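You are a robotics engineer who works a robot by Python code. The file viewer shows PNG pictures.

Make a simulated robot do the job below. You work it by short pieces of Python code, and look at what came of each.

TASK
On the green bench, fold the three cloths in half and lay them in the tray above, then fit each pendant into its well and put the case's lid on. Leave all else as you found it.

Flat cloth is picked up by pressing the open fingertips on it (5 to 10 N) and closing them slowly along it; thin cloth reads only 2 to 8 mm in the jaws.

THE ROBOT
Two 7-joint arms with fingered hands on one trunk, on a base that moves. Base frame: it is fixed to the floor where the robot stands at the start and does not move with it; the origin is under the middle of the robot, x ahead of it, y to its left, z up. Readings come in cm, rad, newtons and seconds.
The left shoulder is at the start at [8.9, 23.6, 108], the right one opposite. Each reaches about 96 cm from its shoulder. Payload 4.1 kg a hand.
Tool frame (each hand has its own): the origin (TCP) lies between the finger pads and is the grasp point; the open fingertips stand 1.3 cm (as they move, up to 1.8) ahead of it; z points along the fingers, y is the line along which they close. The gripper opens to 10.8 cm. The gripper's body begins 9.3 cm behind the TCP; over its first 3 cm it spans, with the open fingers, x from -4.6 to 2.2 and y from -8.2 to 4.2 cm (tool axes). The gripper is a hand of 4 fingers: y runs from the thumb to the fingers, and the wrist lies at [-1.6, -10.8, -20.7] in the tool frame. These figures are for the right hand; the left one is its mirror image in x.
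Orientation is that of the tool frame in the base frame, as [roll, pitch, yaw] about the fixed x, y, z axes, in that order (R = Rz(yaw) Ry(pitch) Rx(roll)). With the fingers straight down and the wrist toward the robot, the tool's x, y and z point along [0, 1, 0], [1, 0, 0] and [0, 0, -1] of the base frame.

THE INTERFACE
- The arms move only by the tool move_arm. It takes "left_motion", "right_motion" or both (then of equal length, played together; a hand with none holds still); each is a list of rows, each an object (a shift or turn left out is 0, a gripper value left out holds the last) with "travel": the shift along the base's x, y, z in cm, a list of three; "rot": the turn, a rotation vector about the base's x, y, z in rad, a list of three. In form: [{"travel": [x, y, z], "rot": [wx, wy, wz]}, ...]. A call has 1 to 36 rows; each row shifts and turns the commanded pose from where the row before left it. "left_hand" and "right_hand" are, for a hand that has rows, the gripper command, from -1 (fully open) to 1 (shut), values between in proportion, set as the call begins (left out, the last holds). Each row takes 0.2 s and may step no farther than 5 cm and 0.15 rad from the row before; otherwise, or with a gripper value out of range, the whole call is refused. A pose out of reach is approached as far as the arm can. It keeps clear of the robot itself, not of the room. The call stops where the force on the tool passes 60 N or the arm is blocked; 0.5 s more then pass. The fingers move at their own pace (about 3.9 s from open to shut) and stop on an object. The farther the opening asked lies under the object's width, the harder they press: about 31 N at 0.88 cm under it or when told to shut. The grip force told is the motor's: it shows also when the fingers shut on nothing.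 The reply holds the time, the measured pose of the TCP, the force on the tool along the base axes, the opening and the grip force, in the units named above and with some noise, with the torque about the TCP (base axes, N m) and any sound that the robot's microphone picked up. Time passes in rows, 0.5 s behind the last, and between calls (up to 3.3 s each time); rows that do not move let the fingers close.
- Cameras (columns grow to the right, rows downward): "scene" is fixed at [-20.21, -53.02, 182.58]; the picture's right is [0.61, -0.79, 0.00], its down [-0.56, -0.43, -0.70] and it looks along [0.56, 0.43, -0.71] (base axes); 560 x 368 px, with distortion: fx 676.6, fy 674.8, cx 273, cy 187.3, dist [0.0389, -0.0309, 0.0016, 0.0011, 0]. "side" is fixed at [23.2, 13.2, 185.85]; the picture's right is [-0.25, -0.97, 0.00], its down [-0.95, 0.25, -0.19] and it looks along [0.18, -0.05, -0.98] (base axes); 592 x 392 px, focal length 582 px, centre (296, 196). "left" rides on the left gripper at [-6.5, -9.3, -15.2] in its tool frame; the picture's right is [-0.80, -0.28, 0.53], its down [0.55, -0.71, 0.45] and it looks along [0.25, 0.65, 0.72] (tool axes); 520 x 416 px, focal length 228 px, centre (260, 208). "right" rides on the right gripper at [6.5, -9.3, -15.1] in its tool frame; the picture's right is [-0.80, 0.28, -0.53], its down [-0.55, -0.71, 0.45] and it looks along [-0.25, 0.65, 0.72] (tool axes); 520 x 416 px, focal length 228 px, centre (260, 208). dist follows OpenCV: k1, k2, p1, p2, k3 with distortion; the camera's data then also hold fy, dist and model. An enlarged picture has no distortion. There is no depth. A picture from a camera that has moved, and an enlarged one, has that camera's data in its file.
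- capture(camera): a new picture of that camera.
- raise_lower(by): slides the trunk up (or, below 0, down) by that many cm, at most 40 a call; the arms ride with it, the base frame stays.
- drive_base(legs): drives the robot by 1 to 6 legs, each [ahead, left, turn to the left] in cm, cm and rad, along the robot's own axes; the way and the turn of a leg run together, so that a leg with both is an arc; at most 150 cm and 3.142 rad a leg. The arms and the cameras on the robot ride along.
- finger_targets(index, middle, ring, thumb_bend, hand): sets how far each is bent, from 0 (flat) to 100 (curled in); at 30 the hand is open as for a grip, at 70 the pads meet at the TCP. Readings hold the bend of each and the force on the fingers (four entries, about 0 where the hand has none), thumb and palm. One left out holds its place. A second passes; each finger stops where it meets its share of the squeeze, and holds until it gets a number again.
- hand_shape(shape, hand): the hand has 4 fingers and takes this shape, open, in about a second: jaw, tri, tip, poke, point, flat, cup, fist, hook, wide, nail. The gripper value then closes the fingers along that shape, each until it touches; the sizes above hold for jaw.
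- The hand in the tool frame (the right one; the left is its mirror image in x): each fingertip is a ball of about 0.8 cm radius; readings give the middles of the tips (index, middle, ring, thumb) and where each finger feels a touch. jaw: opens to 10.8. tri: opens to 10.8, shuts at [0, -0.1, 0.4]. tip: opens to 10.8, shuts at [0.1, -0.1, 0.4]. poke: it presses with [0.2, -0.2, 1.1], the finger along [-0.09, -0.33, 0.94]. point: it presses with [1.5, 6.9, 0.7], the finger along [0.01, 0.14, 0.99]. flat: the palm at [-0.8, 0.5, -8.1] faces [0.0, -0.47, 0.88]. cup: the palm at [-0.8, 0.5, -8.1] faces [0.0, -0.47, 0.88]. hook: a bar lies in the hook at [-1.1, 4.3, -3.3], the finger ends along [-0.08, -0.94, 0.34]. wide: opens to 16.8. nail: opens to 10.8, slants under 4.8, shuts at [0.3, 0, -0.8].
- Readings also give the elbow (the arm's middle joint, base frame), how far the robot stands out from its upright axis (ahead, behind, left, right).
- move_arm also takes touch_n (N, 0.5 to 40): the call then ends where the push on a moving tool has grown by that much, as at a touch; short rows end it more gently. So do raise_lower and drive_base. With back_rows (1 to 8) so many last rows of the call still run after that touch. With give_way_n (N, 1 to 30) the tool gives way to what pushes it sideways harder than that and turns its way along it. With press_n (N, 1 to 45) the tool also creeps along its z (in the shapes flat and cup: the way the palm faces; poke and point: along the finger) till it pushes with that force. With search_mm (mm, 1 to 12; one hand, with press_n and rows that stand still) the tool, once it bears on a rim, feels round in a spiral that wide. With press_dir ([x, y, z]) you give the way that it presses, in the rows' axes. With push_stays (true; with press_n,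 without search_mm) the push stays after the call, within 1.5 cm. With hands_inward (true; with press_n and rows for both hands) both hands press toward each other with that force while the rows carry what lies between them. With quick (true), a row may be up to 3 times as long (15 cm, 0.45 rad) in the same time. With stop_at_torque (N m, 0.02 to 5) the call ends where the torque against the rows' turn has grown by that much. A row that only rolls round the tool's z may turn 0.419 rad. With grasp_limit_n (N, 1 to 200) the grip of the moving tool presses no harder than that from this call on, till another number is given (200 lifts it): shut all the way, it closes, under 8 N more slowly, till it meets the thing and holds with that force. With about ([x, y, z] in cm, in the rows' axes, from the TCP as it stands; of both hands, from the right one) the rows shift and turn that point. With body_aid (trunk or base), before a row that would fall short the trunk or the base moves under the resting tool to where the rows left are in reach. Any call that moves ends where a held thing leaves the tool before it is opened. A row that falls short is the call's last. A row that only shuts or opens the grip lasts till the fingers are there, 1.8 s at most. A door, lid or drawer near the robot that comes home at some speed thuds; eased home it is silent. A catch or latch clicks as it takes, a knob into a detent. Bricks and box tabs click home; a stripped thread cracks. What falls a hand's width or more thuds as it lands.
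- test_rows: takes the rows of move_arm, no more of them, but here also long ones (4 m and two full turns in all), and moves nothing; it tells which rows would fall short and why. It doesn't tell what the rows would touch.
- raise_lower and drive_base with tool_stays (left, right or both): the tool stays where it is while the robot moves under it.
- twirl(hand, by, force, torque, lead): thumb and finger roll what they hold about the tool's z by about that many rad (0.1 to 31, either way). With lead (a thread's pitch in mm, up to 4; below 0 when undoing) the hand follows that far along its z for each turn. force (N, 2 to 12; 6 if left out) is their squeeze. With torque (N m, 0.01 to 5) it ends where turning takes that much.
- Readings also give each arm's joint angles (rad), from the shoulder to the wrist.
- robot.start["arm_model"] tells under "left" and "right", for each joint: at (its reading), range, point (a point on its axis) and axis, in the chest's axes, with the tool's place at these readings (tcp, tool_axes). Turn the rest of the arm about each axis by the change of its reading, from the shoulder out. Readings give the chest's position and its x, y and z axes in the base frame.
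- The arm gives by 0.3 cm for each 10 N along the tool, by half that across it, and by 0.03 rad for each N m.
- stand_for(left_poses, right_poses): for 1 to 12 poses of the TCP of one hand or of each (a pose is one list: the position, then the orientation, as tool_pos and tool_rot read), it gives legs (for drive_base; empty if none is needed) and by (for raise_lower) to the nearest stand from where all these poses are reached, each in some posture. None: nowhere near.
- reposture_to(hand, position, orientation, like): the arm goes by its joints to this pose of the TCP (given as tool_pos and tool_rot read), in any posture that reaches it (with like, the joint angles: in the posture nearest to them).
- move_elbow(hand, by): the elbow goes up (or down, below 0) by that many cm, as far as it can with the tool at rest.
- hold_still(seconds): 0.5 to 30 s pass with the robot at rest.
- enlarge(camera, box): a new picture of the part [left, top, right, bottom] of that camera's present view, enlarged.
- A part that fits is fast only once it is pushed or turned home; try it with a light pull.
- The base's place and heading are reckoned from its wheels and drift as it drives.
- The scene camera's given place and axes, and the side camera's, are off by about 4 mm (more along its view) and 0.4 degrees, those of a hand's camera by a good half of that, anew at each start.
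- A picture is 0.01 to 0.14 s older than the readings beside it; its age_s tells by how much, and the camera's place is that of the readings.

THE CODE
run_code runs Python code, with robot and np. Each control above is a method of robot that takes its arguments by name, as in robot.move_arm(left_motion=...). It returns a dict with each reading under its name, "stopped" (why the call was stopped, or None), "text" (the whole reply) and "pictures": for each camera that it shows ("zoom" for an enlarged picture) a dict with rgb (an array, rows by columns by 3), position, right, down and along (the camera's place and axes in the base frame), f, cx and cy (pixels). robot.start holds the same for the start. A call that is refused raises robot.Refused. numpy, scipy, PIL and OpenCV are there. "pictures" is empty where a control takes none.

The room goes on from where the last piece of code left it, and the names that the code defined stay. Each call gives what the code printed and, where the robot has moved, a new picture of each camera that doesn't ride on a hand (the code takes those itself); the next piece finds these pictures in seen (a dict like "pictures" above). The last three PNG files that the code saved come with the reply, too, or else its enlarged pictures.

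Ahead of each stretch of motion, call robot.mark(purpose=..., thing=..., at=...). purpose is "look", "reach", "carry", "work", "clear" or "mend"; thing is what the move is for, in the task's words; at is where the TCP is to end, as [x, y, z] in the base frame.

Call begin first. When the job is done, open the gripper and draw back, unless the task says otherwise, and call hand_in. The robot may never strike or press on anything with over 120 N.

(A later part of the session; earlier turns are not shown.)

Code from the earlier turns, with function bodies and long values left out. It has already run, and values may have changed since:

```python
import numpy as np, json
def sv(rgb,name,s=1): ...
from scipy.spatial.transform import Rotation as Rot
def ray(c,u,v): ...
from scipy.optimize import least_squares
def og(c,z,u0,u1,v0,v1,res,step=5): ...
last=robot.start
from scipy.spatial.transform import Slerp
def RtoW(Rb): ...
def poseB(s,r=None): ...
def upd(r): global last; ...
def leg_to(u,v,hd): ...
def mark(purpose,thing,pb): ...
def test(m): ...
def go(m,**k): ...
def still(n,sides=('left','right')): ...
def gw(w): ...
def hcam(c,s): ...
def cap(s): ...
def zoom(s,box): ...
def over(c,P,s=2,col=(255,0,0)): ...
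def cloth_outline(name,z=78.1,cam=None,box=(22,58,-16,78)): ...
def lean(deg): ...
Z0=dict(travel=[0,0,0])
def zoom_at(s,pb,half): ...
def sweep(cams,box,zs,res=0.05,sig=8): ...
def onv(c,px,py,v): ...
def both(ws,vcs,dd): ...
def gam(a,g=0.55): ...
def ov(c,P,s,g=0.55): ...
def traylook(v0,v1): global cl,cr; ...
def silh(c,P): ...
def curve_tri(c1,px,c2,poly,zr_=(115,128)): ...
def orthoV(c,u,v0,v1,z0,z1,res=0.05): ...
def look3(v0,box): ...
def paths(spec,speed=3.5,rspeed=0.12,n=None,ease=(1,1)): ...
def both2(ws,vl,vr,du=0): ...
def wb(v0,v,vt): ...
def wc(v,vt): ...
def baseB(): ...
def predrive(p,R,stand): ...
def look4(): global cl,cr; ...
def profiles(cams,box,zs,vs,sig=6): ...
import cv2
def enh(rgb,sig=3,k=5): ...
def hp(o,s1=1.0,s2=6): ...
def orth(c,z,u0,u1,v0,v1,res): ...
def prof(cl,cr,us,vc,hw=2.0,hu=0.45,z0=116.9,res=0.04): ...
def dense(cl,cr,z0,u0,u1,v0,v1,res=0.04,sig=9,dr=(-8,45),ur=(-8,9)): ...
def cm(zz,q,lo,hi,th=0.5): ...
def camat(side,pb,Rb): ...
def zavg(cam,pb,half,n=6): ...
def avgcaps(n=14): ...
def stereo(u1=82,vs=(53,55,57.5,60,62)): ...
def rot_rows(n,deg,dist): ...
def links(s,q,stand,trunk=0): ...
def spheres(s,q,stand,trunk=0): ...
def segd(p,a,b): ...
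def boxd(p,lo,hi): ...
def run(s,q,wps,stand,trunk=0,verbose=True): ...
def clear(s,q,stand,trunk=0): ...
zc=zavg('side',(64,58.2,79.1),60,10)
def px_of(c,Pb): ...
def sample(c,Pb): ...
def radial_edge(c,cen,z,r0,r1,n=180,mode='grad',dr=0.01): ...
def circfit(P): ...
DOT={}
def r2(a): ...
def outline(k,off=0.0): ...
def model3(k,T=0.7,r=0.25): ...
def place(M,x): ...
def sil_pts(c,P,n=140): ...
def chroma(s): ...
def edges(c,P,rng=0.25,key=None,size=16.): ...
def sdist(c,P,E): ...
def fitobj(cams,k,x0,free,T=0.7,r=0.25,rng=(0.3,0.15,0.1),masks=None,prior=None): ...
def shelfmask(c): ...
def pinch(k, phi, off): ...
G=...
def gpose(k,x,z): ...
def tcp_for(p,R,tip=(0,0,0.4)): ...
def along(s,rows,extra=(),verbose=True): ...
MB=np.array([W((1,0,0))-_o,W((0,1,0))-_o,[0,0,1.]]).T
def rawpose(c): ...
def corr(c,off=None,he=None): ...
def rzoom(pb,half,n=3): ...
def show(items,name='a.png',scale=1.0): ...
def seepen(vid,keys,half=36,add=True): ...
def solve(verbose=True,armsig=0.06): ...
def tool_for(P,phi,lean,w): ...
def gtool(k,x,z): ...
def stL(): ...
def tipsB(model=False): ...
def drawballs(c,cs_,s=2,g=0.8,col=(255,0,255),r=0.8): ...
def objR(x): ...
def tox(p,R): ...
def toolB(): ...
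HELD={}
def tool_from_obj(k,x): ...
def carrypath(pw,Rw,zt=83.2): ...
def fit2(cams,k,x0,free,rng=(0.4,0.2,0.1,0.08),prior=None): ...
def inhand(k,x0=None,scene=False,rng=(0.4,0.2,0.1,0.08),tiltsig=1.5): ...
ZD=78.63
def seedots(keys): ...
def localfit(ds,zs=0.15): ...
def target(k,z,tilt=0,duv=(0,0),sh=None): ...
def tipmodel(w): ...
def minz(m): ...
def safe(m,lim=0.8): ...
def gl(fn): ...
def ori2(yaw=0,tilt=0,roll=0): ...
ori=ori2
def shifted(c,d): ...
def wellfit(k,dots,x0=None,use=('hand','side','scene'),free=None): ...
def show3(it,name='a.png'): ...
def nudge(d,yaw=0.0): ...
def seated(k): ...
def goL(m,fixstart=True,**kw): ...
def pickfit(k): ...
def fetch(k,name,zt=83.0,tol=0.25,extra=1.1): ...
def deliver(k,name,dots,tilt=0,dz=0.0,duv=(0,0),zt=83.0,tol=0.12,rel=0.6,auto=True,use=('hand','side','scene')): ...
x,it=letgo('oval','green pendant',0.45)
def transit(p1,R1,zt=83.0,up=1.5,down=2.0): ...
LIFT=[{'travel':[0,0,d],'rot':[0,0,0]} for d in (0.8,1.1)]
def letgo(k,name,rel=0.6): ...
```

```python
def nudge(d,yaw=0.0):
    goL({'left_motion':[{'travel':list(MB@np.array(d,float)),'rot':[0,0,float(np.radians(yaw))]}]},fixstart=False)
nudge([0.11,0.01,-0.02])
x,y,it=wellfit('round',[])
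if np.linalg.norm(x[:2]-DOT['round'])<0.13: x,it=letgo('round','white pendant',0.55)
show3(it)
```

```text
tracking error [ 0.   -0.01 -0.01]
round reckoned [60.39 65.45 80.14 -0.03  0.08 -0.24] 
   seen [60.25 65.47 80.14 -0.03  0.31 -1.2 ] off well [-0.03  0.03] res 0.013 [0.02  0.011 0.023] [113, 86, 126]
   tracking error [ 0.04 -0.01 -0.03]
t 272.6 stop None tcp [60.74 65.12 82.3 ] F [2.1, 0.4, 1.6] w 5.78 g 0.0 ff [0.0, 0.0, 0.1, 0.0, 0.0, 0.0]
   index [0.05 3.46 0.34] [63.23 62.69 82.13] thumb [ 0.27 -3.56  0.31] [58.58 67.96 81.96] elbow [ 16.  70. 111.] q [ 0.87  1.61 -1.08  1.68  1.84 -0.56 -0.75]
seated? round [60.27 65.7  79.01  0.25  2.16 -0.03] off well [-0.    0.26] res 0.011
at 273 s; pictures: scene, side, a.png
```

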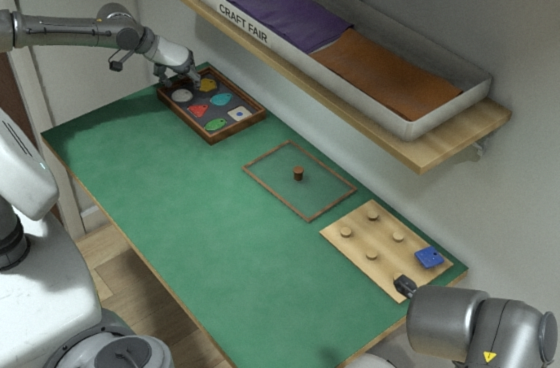

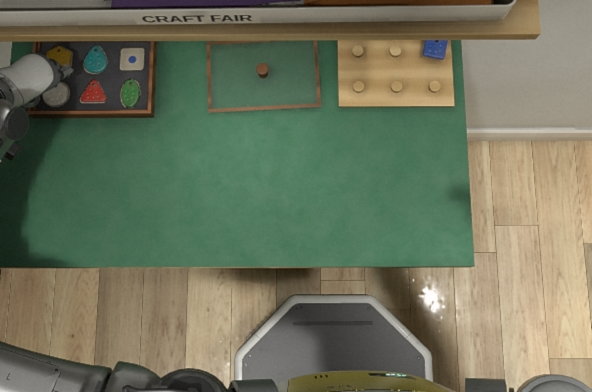

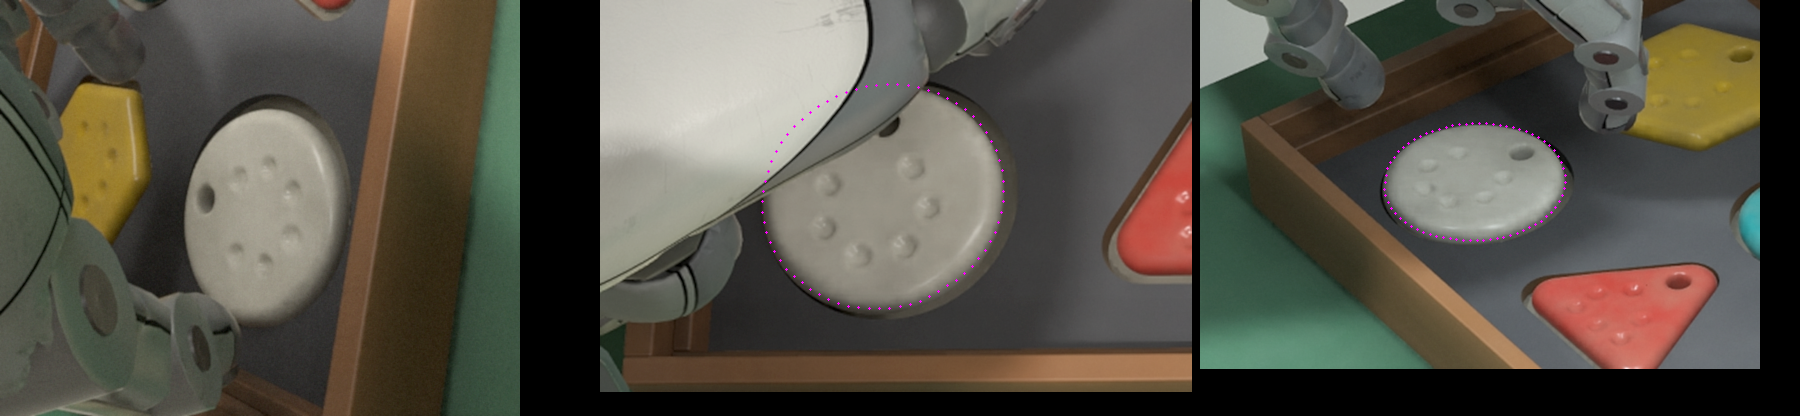

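```python
zc2=zavg('side',(64,58.2,79.1),60,8)
print('blue dot',circfit(radial_edge(zc2,DOT['sq'],ZD,0.4,1.3,90)),DOT['sq'])
def line_edge(c,p0,p1,z,rng=0.35,n=40):
    p0=np.array(p0,float);p1=np.array(p1,float); t=(p1-p0)/np.linalg.norm(p1-p0); nn=np.array([-t[1],t[0]]); rs=np.arange(-rng,rng,0.01); out=[]
    for f in np.linspace(0,1,n):
        b=p0+(p1-p0)*f; s=sum(sample(c,np.c_[b+d*t+rs[:,None]*nn,np.full(len(rs),z)]) for d in (-0.1,0,0.1))/3
        s=cv2.GaussianBlur(s,(1,0),0.01,sigmaY=3); g=np.linalg.norm(np.gradient(s,axis=0),axis=1); k_=np.argmax(g[3:-3])+3
        w_=slice(max(k_-5,0),k_+6); kk=np.average(np.arange(len(g))[w_],weights=np.maximum(g[w_]-0.5*g[k_],1e-6)); out.append(-rng+kk*0.01)
    f=np.linspace(0,1,n); rr=least_squares(lambda y:y[0]+(y[1]-y[0])*f-np.array(out),[np.median(out)]*2,loss='cauchy',f_scale=0.015)
    return p0+rr.x[0]*nn,p1+rr.x[1]*nn,round(float(np.median(np.abs(rr.fun))),3)
for c in (zc,zc2):
    print('front inner',line_edge(c,(56.35,48),(56.35,64),80.58))
    print('right inner',line_edge(c,(57.5,47.1),(69.5,47.1),80.58))
sv(np.vstack([gam(og(c,80.58,54,72,44,73,0.025,1),0.8) for c in (zc,zc2)]),'a.png',1)
```

```text
blue dot (array([67.524, 51.16 ,  0.793]), np.float64(0.0029353596875131283)) [67.563 51.052]
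front inner (array([56.324, 48.   ]), array([56.259, 64.   ]), 0.002)
right inner (array([57.5  , 46.967]), array([69.5  , 47.029]), 0.004)
front inner (array([56.285, 48.   ]), array([56.226, 64.   ]), 0.002)
right inner (array([57.5 , 47.08]), array([69.5  , 47.137]), 0.003)
at 273 s; pictures: a.png
```

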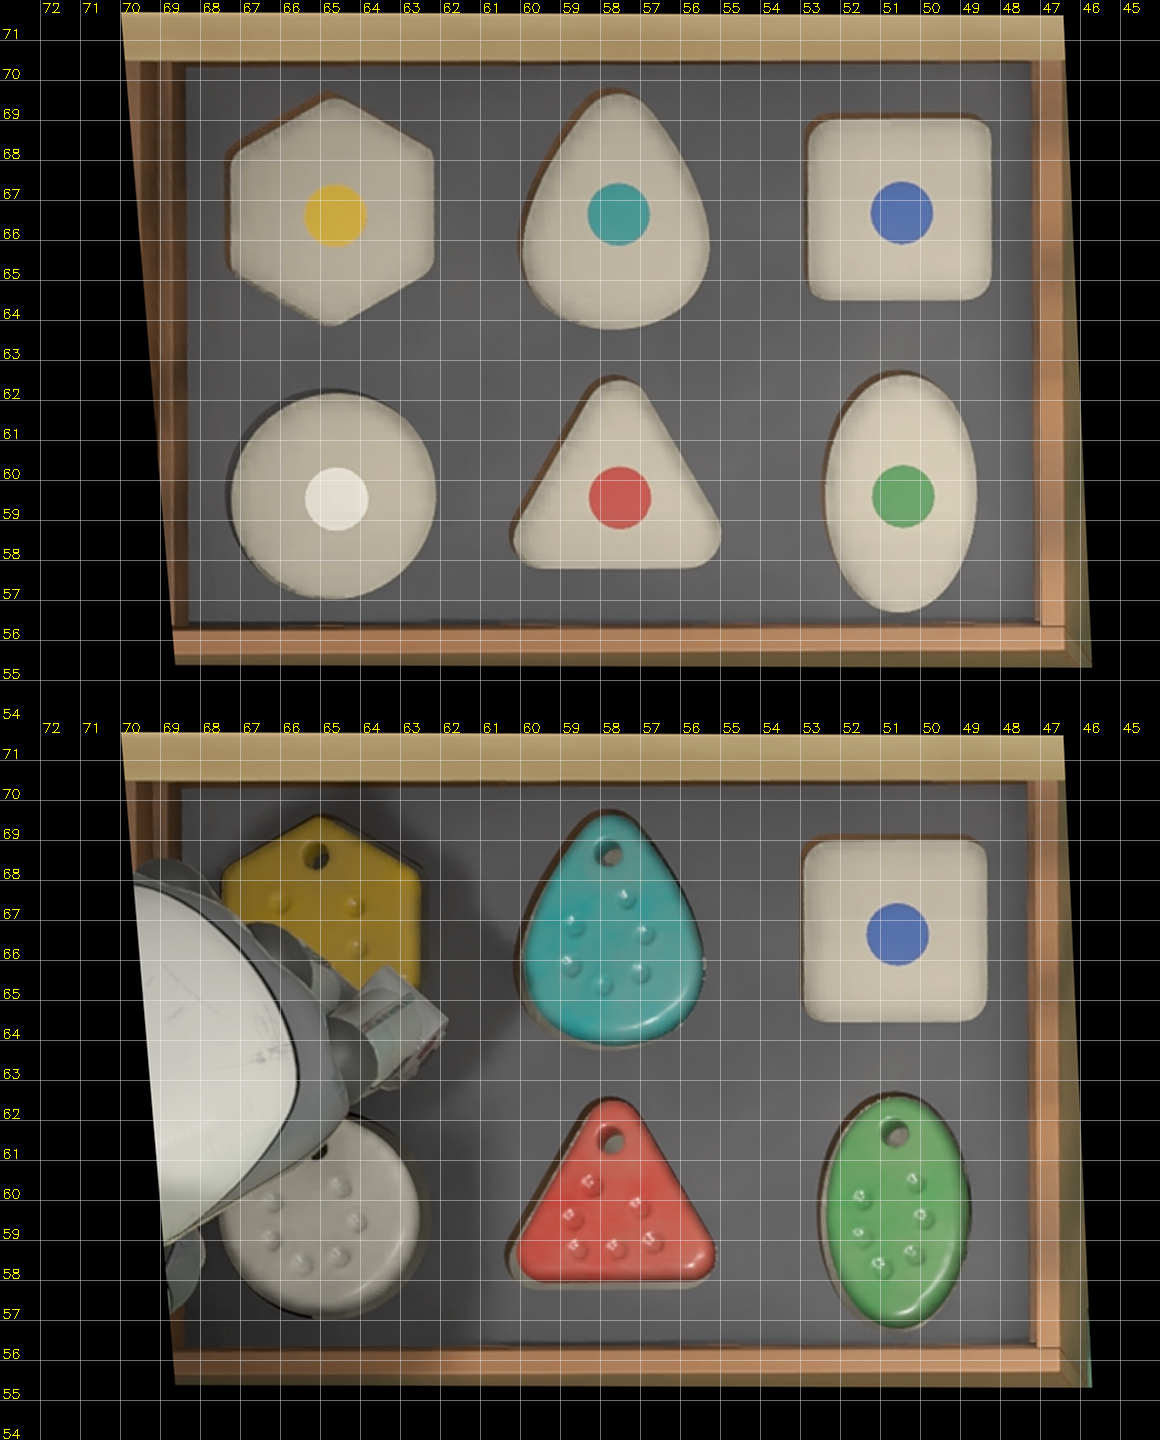

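```python
for k in DOT: DOT[k]=DOT[k]+np.array([-0.038,0.11])
x=fetch('sq','blue pendant',tol=0.16,extra=1.0)
```

```text
left 23 rows {'wall': (1.8, 'pip', 19), 'shelf': (3.4, 'j6b', 11), 'bench': (1.8, 'idx', 22)} joint margin (0.49, 4, 7)
   tracking error [0.03 0.03 0.01]
t 278.5 stop None tcp [69.4  -8.84 79.83] F [-0.3, -0.1, 0.5] w 6.83 g 0.1 ff [0.1, 0.1, 0.1, 0.0, 0.1, 0.0]
   index [-0.04  4.05  0.38] [ 71.86 -12.08  79.61] thumb [ 0.35 -4.17  0.37] [67.33 -5.21 79.45] elbow [42. 28. 99.] q [ 1.35  0.19 -1.3   1.3   0.71 -1.02  0.5 ]
   pendant off in tool [-0.14 -0.09 -0.04] seen-fixed [-0.14  0.02] turn err [ 0.2 -0.1  0.2]
at 278 s; pictures: scene, side, a.png
```

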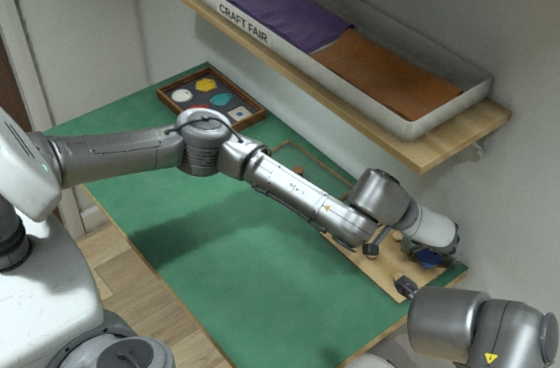

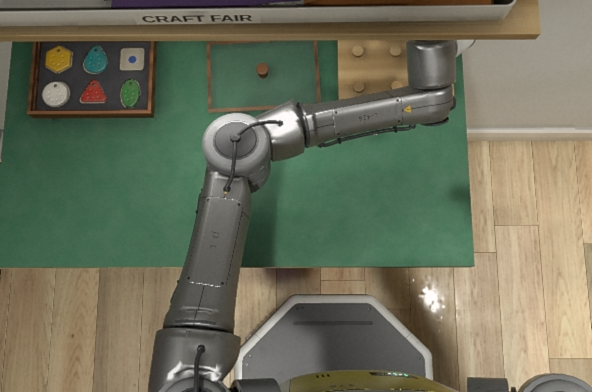

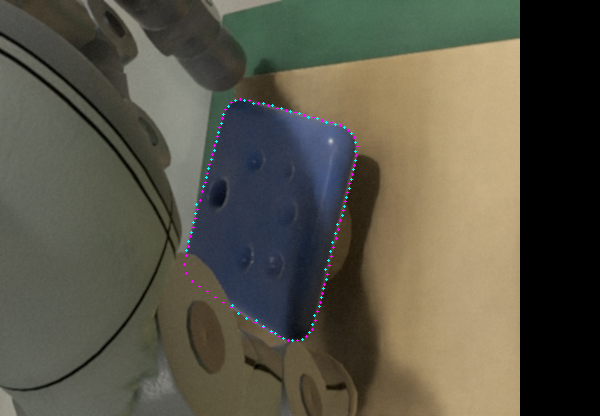

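```python
p,R=toolB(); d=R@np.array([-0.1,-0.03,0]); d[2]=0.02
goL({'left_motion':[{'travel':list(MB@d),'rot':[0,0,0]},Z0,Z0,Z0]},fixstart=False,left_hand=1,grasp_limit_n=8); stL(); print(last['left_touch'])
x,it=pickfit('sq'); show3(it)
```

```text
tracking error [0.02 0.   0.04]
t 279.7 stop None tcp [69.3  -8.89 79.89] F [0.2, -1.3, 0.5] w 5.46 g 8.1 ff [5.2, 0.0, 0.0, 0.1, 5.4, 0.0]
   index [-0.03  3.1   0.45] [ 71.23 -11.34  79.57] thumb [ 0.38 -3.79  0.27] [67.45 -5.56 79.63] elbow [42. 28. 99.] q [ 1.35  0.19 -1.3   1.3   0.71 -1.02  0.5 ]
[[-0.07, 2.6, 0.27], None, None, [0.38, -3.07, 0.32]]
pinched sq [ 69.43  -8.63  79.45 -13.11] res 0.008 [ 0.023 -0.006] in tool [ 0.07 -0.27  0.37]
at 280 s; pictures: scene, side, a.png
```

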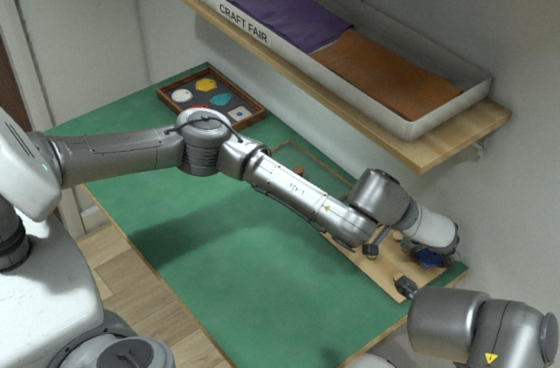

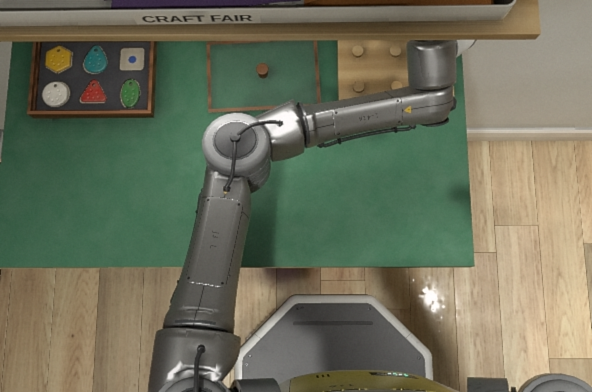

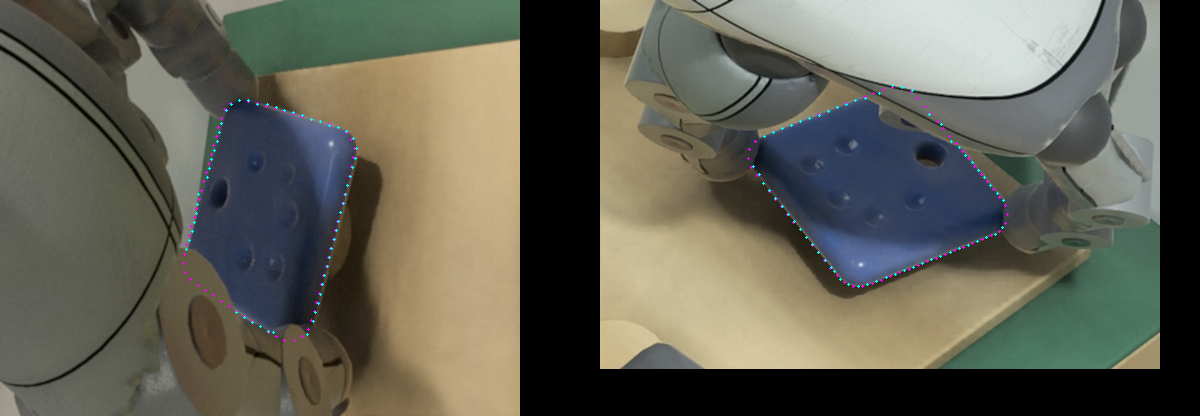

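```python
x=deliver('sq','blue pendant',[],tilt=4,duv=(0.08,0.02),rel=0.45,auto=False)
```

```text
release: pendant z 80.38 index [70.4  48.59 80.7 ] thumb [65.09 53.74 80.19]
left 20 rows {'wall': (1.6, 'pip', 0), 'shelf': (3.5, 'j6b', 3), 'bench': (2.3, 'idx', 0)} joint margin (0.58, 2, 0)
   tracking error [ 0.02  0.02 -0.04]
t 284.9 stop None tcp [67.83 50.82 80.62] F [-0.9, 0.0, 3.6] w 5.24 g 8.3 ff [7.2, 0.0, 0.0, 0.0, 7.4, 0.1]
   index [-0.03  3.1   0.45] [70.27 48.86 80.52] thumb [ 0.4  -3.71  0.26] [65.36 53.58 80.11] elbow [ 23.  67. 106.] q [ 0.92  1.36 -1.14  1.79  1.05 -0.55  0.1 ]
sq reckoned [67.62 51.2  80.34 -0.09 -2.98 -2.78] 
   seen [67.56 51.2  80.34 -1.23 -3.4  -3.27] off well [0.04 0.04] res 0.010 [-0.001 -0.006  0.004] [96, 53, 128]
at 285 s; pictures: scene, side, a.png
```

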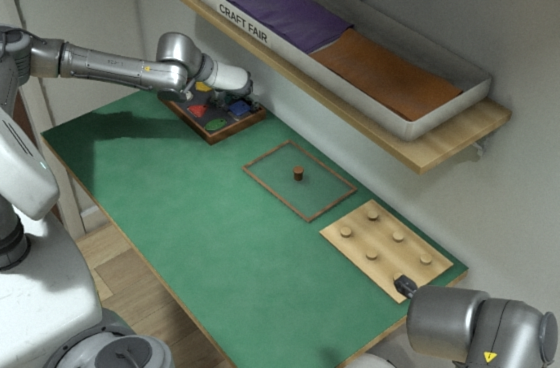

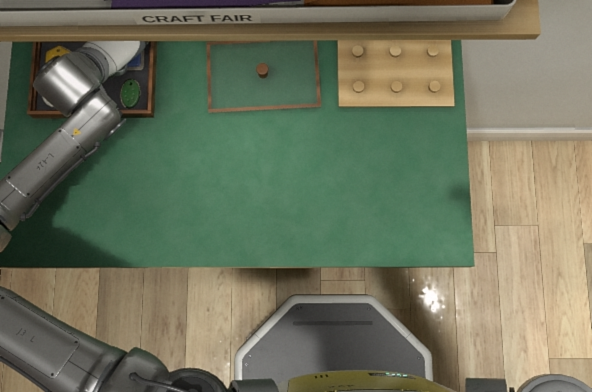

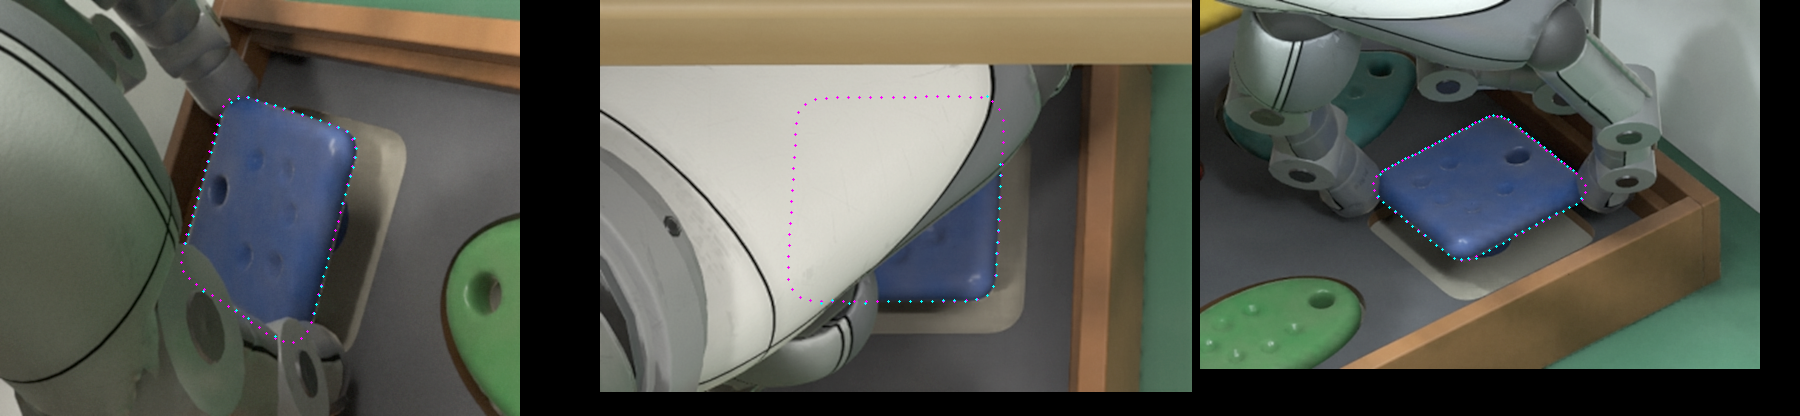

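```python
x,it=letgo('sq','blue pendant',0.45); show3(it)
zl=zavg('side',(64.6,25.3,78.5),72,6); sv(gam(og(zl,78.25,55,74,12,39,0.022,1),0.8),'b.png',1)
zl2=zavg('scene',(64.6,25.3,78.5),66,6); sv(gam(og(zl2,78.25,55,74,12,39,0.022,1),0.8),'c.png',1)
```

```text
tracking error [-0.06  0.02 -0.02]
t 287.3 stop None tcp [67.75 50.83 82.53] F [0.7, 0.9, 0.5] w 6.56 g 0.0 ff [0.0, 0.0, 0.0, 0.0, 0.0, 0.1]
   index [-0.01  3.92  0.39] [70.8  48.34 82.58] thumb [ 0.36 -3.99  0.3 ] [65.06 53.75 81.94] elbow [ 22.  67. 107.] q [ 0.95  1.38 -1.13  1.81  1.09 -0.57  0.08]
seated? sq [67.52 51.13 78.99 -2.4  -0.84 -0.17] off well [-0.   -0.03] res 0.007
at 287 s; pictures: scene, side, a.png, b.png, c.png
```

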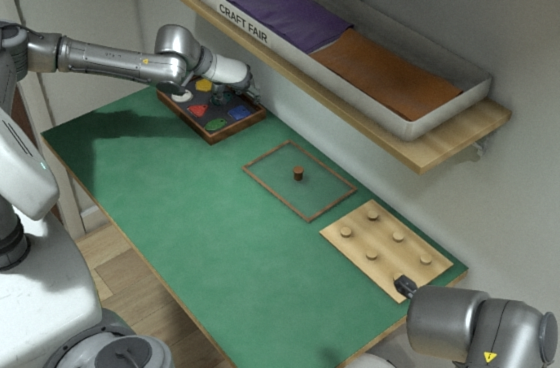

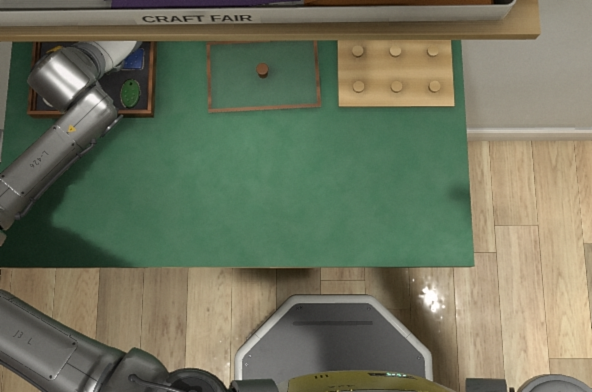

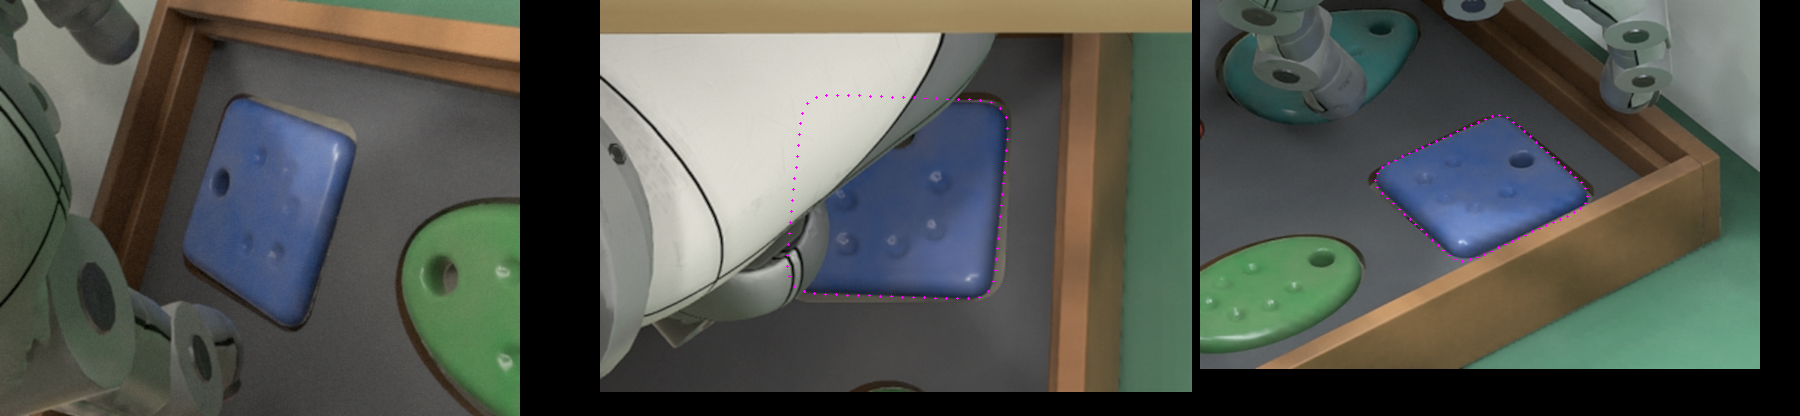

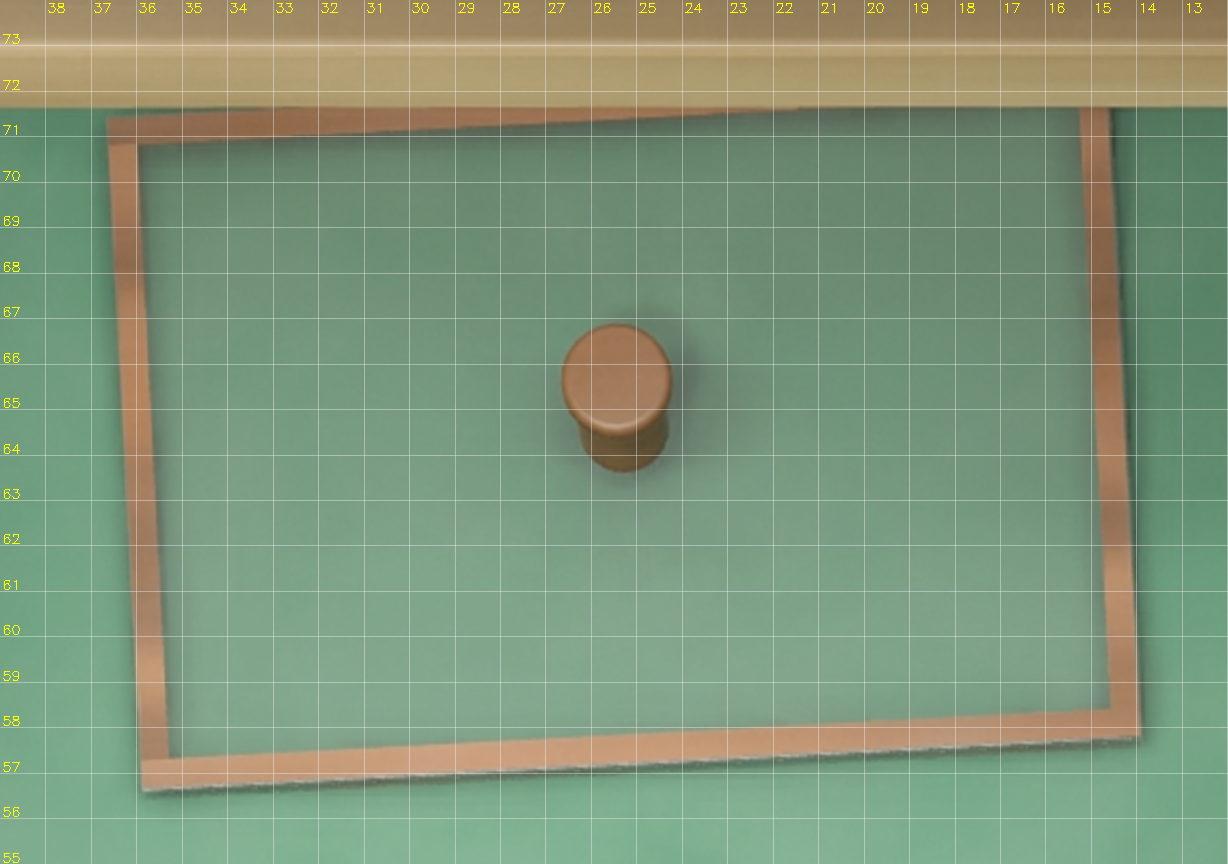

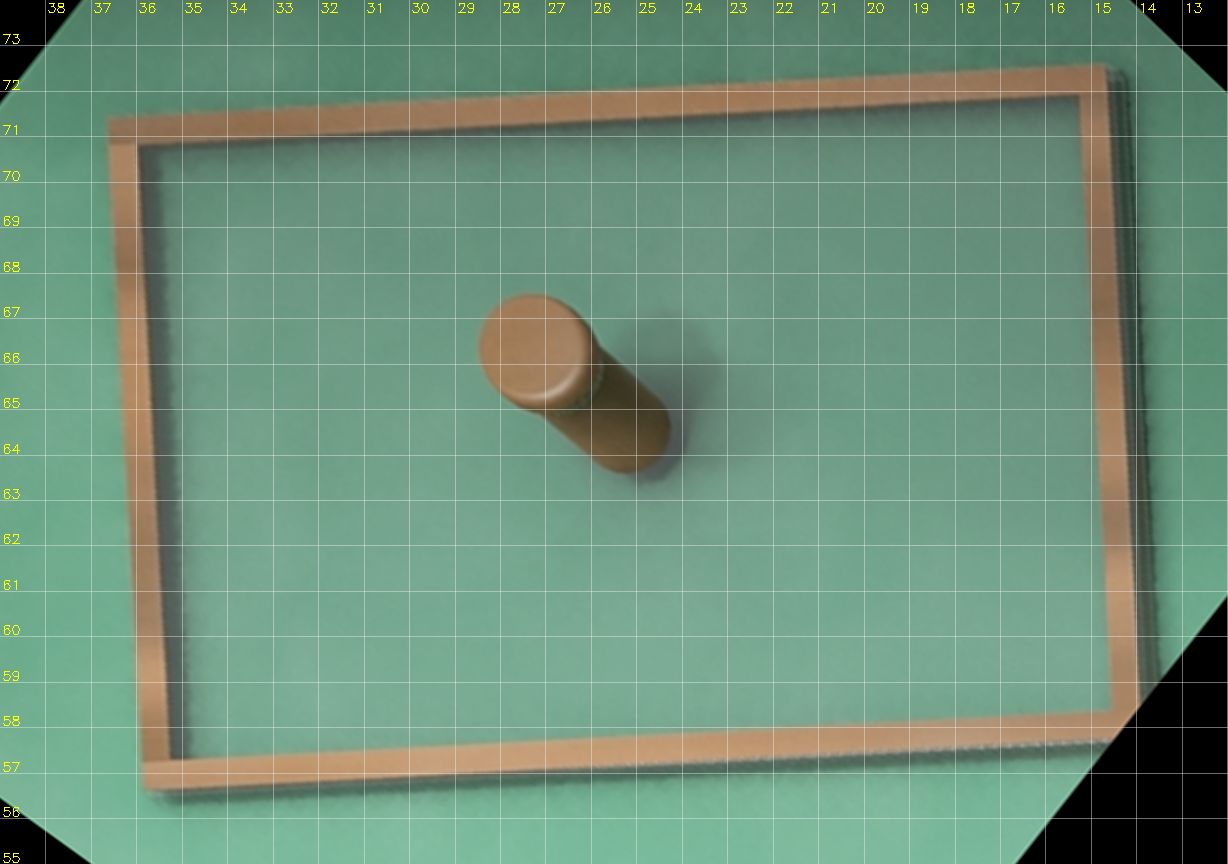

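```python
def rect_edges(c,x,a,b,sides=(0,1,2,3),rng=0.25,n=30,sign=0):
    # rectangle with half sizes a (along u), b (along v) at pose x; returns pixel points with their side
    Rm=objR(x); cs_=np.array([[-a,-b,0],[-a,b,0],[a,b,0],[a,-b,0.]]); out=[]; rs=np.arange(-rng,rng,0.01); H_,W_=c['rgb'].shape[:2]
    for s in sides:
        p0,p1=cs_[s],cs_[(s+1)%4]; t=(p1-p0)/np.linalg.norm(p1-p0); nn=np.array([-t[1],t[0],0])
        for f in np.linspace(0.06,0.94,n):
            b_=p0+(p1-p0)*f; P=(b_+rs[:,None]*nn)@Rm.T+x[:3]; px=px_of(c,P)
            if px.min()<2 or px[:,0].max()>W_-3 or px[:,1].max()>H_-3 or np.dot(MB@P[0]-c['position'],c['along'])<0: continue
            sm=sum(sample(c,P+d*(Rm@t)) for d in (-0.08,0,0.08))/3; sm=cv2.GaussianBlur(sm,(1,0),0.01,sigmaY=3)
            red=sm[:,0]-0.5*(sm[:,1]+sm[:,2]); g=np.gradient(red)*sign
            k_=np.argmax(g[3:-3])+3
            if g[k_]<1.0 or k_<=3 or k_>=len(rs)-4: continue
            w_=slice(max(k_-5,0),k_+6); kk=np.average(np.arange(len(g))[w_],weights=np.maximum(g[w_]-0.5*g[k_],1e-6))
            out.append((s,*px_of(c,(b_+(-rng+kk*0.01)*nn)@Rm.T+x[:3])[0]))
    return np.array(out).reshape(-1,3)
def rect_res(c,x,a,b,E):
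    Rm=objR(x); o=MB.T@c['position']; d=np.array([MB.T@ray(c,px,py)[1] if isinstance(ray(c,px,py),tuple) else MB.T@ray(c,px,py) for px,py in E[:,1:]]) if not hasattr(E,'dirs') else None
    return d
def rays(c,E):
    A=np.array([c['right'],c['down'],c['along']]); return (np.c_[(E[:,1]-c['cx'])/c['f'],(E[:,2]-c['cy'])/c['f'],np.ones(len(E))]@A)@MB
def fitlid(cams,x0,free,dims=None,freedims=False,rng=(0.45,0.2,0.12),which=('in','out'),prior=None):
    x=np.r_[np.array(x0,float),np.zeros(6-len(x0))]; dm=np.array(LD if dims is None else dims,float)
    for rg in rng:
        obs=[]
        for c in cams:
            for wh in which:
                o=0.6 if wh=='in' else 0
                E=rect_edges(c,x,dm[0]-o,dm[1]-o,rng=rg,sign=1 if wh=='in' else -1)
                if len(E): obs.append((c,MB.T@np.array(c['position']),rays(c,E),E,o))
        def f_(y):
            xx=x.copy(); xx[free]=y[:len(free)]; dd=y[len(free):] if freedims else dm; Rm=objR(xx); r=[]
            for c,o,d,E,of in obs:
                ol=Rm.T@(o-xx[:3]); dl=d@Rm; P=ol+dl*(-ol[2]/dl[:,2])[:,None]; s=E[:,0].astype(int)
                r.append(np.where(s==0,-P[:,0]-dd[0],np.where(s==1,P[:,1]-dd[1],np.where(s==2,P[:,0]-dd[0],-P[:,1]-dd[1])))+of)
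            return np.concatenate(r+([prior(xx)] if prior else []))
        rr=least_squares(f_,np.r_[x[free],dm if freedims else []],loss='cauchy',f_scale=0.02,x_scale=np.r_[np.array([1,1,1,8,8,8])[free],[1,1] if freedims else []])
        x[free]=rr.x[:len(free)]
        if freedims: dm=rr.x[len(free):]
    print('lid',x.round(2),'half sizes',dm.round(3),'res %.3f'%np.median(np.abs(rr.fun)),[np.bincount(o[3][:,0].astype(int),minlength=4).tolist() for o in obs])
    return x,dm,obs
LD=[7.38,11.0]
LID,LD,obs=fitlid([zl,zl2],[64.63,25.27,78.22,3.0],[0,1,2,3],freedims=True)
p1,R1=tool_for([LID[0],LID[1],82.7],-30,0,2.0)
pa,Ra=poseB('left'); sl=Slerp([0,1],Rot.from_matrix(np.array([Ra,R1])))
m=paths({'left':[(np.array([66.3,45,83.1]),sl(0.15).as_matrix()),(p1,R1)]},speed=[3,3.6])
if safe(m):
    mark('reach','lid',[LID[0],LID[1],79.8]); goL(m,left_hand=gw(10.0))
    r=robot.hand_shape(shape='tri',hand='left'); upd(r); stL(); print(last['left_fingertips'])
    zs=zavg('scene',(64.6,25.3,82),50,2); sv(gam(zs['rgb'],0.8),'a.png',2)
    z=corr(rzoom([LID[0],LID[1],79.5],50)); sv(gam(z['rgb'].astype(np.uint8),0.8),'b.png',2)
```

```text
lid [64.62 25.29 78.21  3.06  0.    0.  ] half sizes [ 7.382 10.991] res 0.016 [[30, 30, 28, 30], [30, 30, 5, 30], [30, 30, 30, 30], [30, 30, 30, 29]]
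left 9 rows {'wall': (3.5, 'pip', 0), 'shelf': (2.7, 'j6b', 7)} joint margin (0.55, 4, 5)
   tracking error [ 0.03 -0.04 -0.01]
t 290.8 stop None tcp [64.77 25.23 83.07] F [1.8, 0.7, 2.3] w 9.96 g 0.0 ff [0.1, 0.0, 0.1, 0.0, 0.0, 0.0]
   index [-0.9   6.17  0.35] [69.78 21.51 82.82] thumb [ 0.75 -6.14  0.21] [59.72 28.8  82.76] elbow [ 33.  58. 102.] q [ 1.1   1.   -1.11  1.95  0.96 -1.03  0.78]
[[-0.9, 6.17, 0.35], [0.9, 5.49, 0.35], [2.73, -0.76, -5.84], [0.75, -6.14, 0.21]]
at 291 s; pictures: scene, side, a.png, b.png
```

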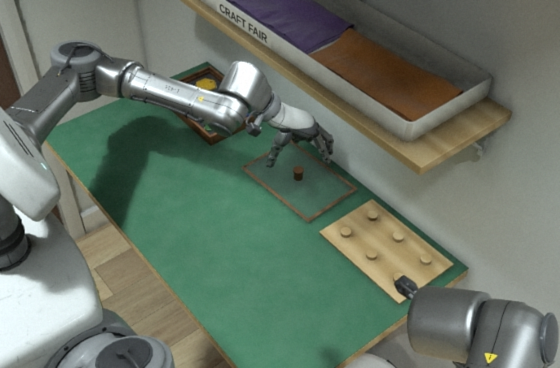

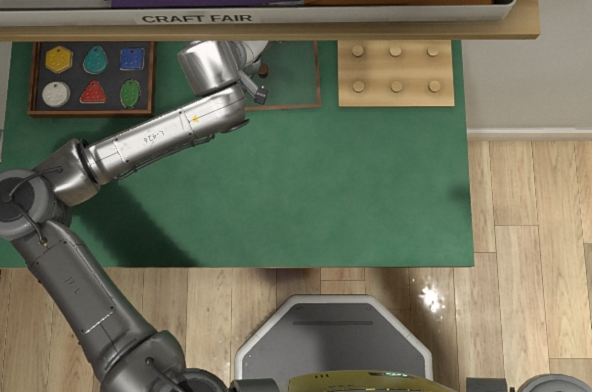

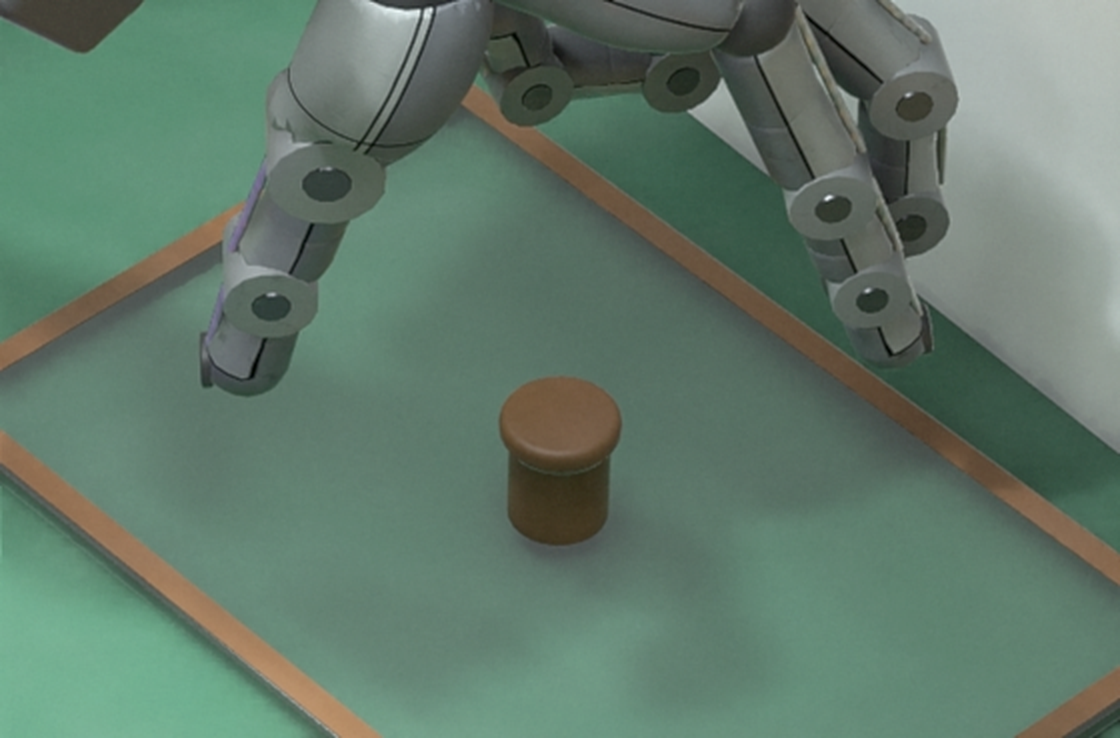

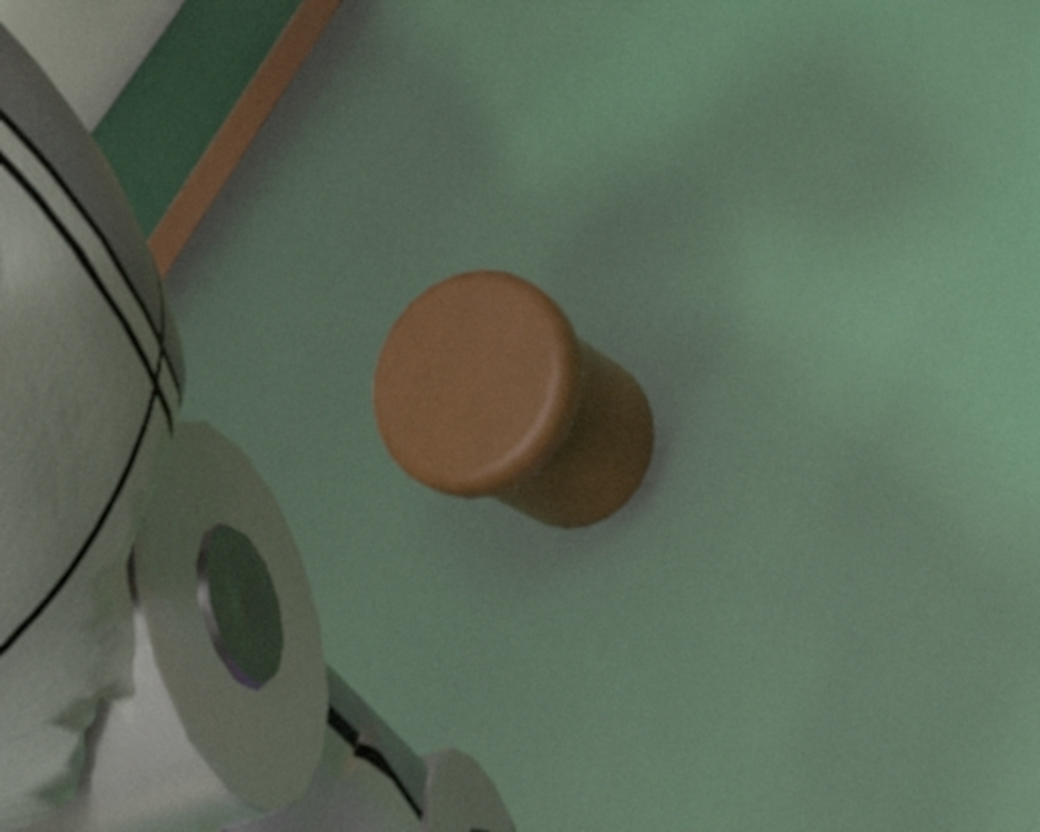

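```python
Pe=radial_edge(z,LID[:2],80.53,0.8,1.6,90); xk,e=circfit(Pe); print('knob by hand camera',xk,e)
Pe=radial_edge(zl,LID[:2],80.53,0.8,1.6,90); xs_,e=circfit(Pe); print('knob by side camera',xs_,e)
Pe=radial_edge(zl2,LID[:2],80.53,0.8,1.6,90); xs2,e=circfit(Pe); print('knob by scene camera',xs2,e)
zh=corr(rzoom([LID[0],LID[1],79.5],200,3)); xl,_,_=fitlid([zh],LID,[0,1,2,3])
```

```text
knob by hand camera [64.783 25.226  1.192] 0.014619570362660483
knob by side camera [64.732 25.334  1.148] 0.012560177344797308
knob by scene camera [64.756 25.447  1.182] 0.036055271095684294
lid [64.71 25.19 78.26  3.04  0.    0.  ] half sizes [ 7.382 10.991] res 0.021 [[27, 25, 0, 30], [26, 22, 6, 30]]
at 291 s; pictures: 1632_zoom.png, 1633_zoom.png, 1634_zoom.png
```

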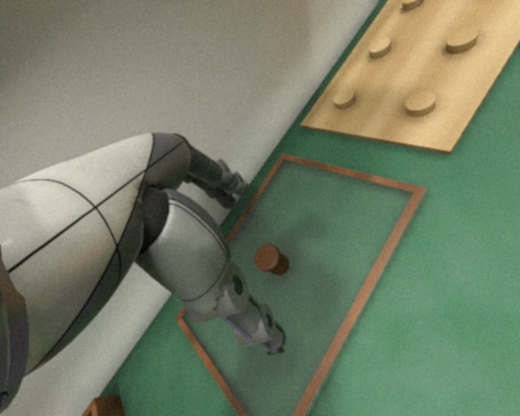

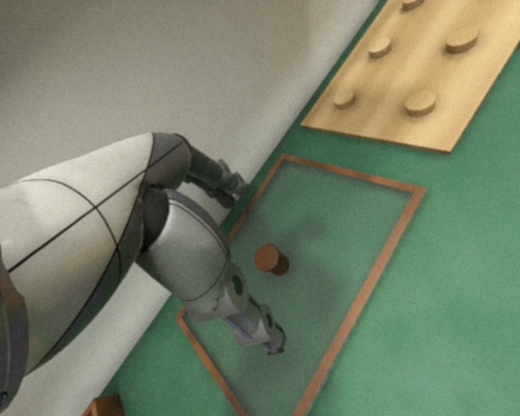

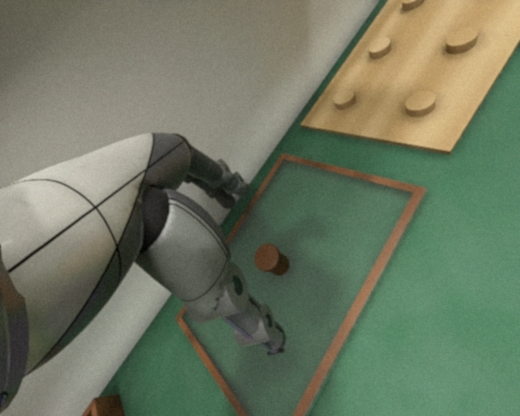

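```python
p1=np.array([xl[0]+0.01,xl[1],79.97]); R1=ori(-30,0,0)
m=paths({'left':[(p1,R1)]},n=6); m['left_motion']+= [Z0]*9
goL(m,left_hand=1,grasp_limit_n=18); stL(); print(last['left_fingertips'],last['left_touch'],last['left_wrist_torque'])
zs=zavg('scene',(64.6,25.3,80),36,2); sv(gam(zs['rgb'],0.8),'a.png',2)
zh=corr(rzoom([LID[0],LID[1],79.5],200,3)); xl2,_,_=fitlid([zh],xl,[0,1,2,3])
zl=zavg('side',(64.6,25.3,78.5),72,3); zl2=zavg('scene',(64.6,25.3,78.5),66,3); xf,_,_=fitlid([zl,zl2],LID,[0,1,2,3,4,5])
```

```text
tracking error [ 0.07  0.03 -0.01]
t 294.5 stop None tcp [64.77 25.25 79.96] F [2.2, -0.3, 3.1] w 2.02 g 0.0 ff [0.1, 1.3, 0.0, 0.1, 0.0, 0.0]
   index [-0.88  1.46  0.43] [65.59 23.76 79.52] thumb [ 0.13 -2.09  0.31] [63.02 26.41 79.66] elbow [ 33.  58. 101.] q [ 1.06  0.98 -1.14  1.91  0.95 -1.    0.73]
[[-0.88, 1.46, 0.43], [0.96, 1.28, 0.46], [2.73, -0.76, -5.84], [0.13, -2.09, 0.31]] [None, [0.53, 0.8, 0.46], None, None] [0.06, 0.11, 0.01]
lid [64.7  25.18 78.27  3.01  0.    0.  ] half sizes [ 7.382 10.991] res 0.019 [[26, 23, 0, 30], [25, 21, 10, 30]]
lid [64.63 25.29 78.2   3.07 -0.2   0.05] half sizes [ 7.382 10.991] res 0.012 [[17, 0, 8, 30], [19, 0, 0, 29], [30, 23, 20, 30], [30, 24, 16, 29]]
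at 295 s; pictures: scene, side, a.png
```

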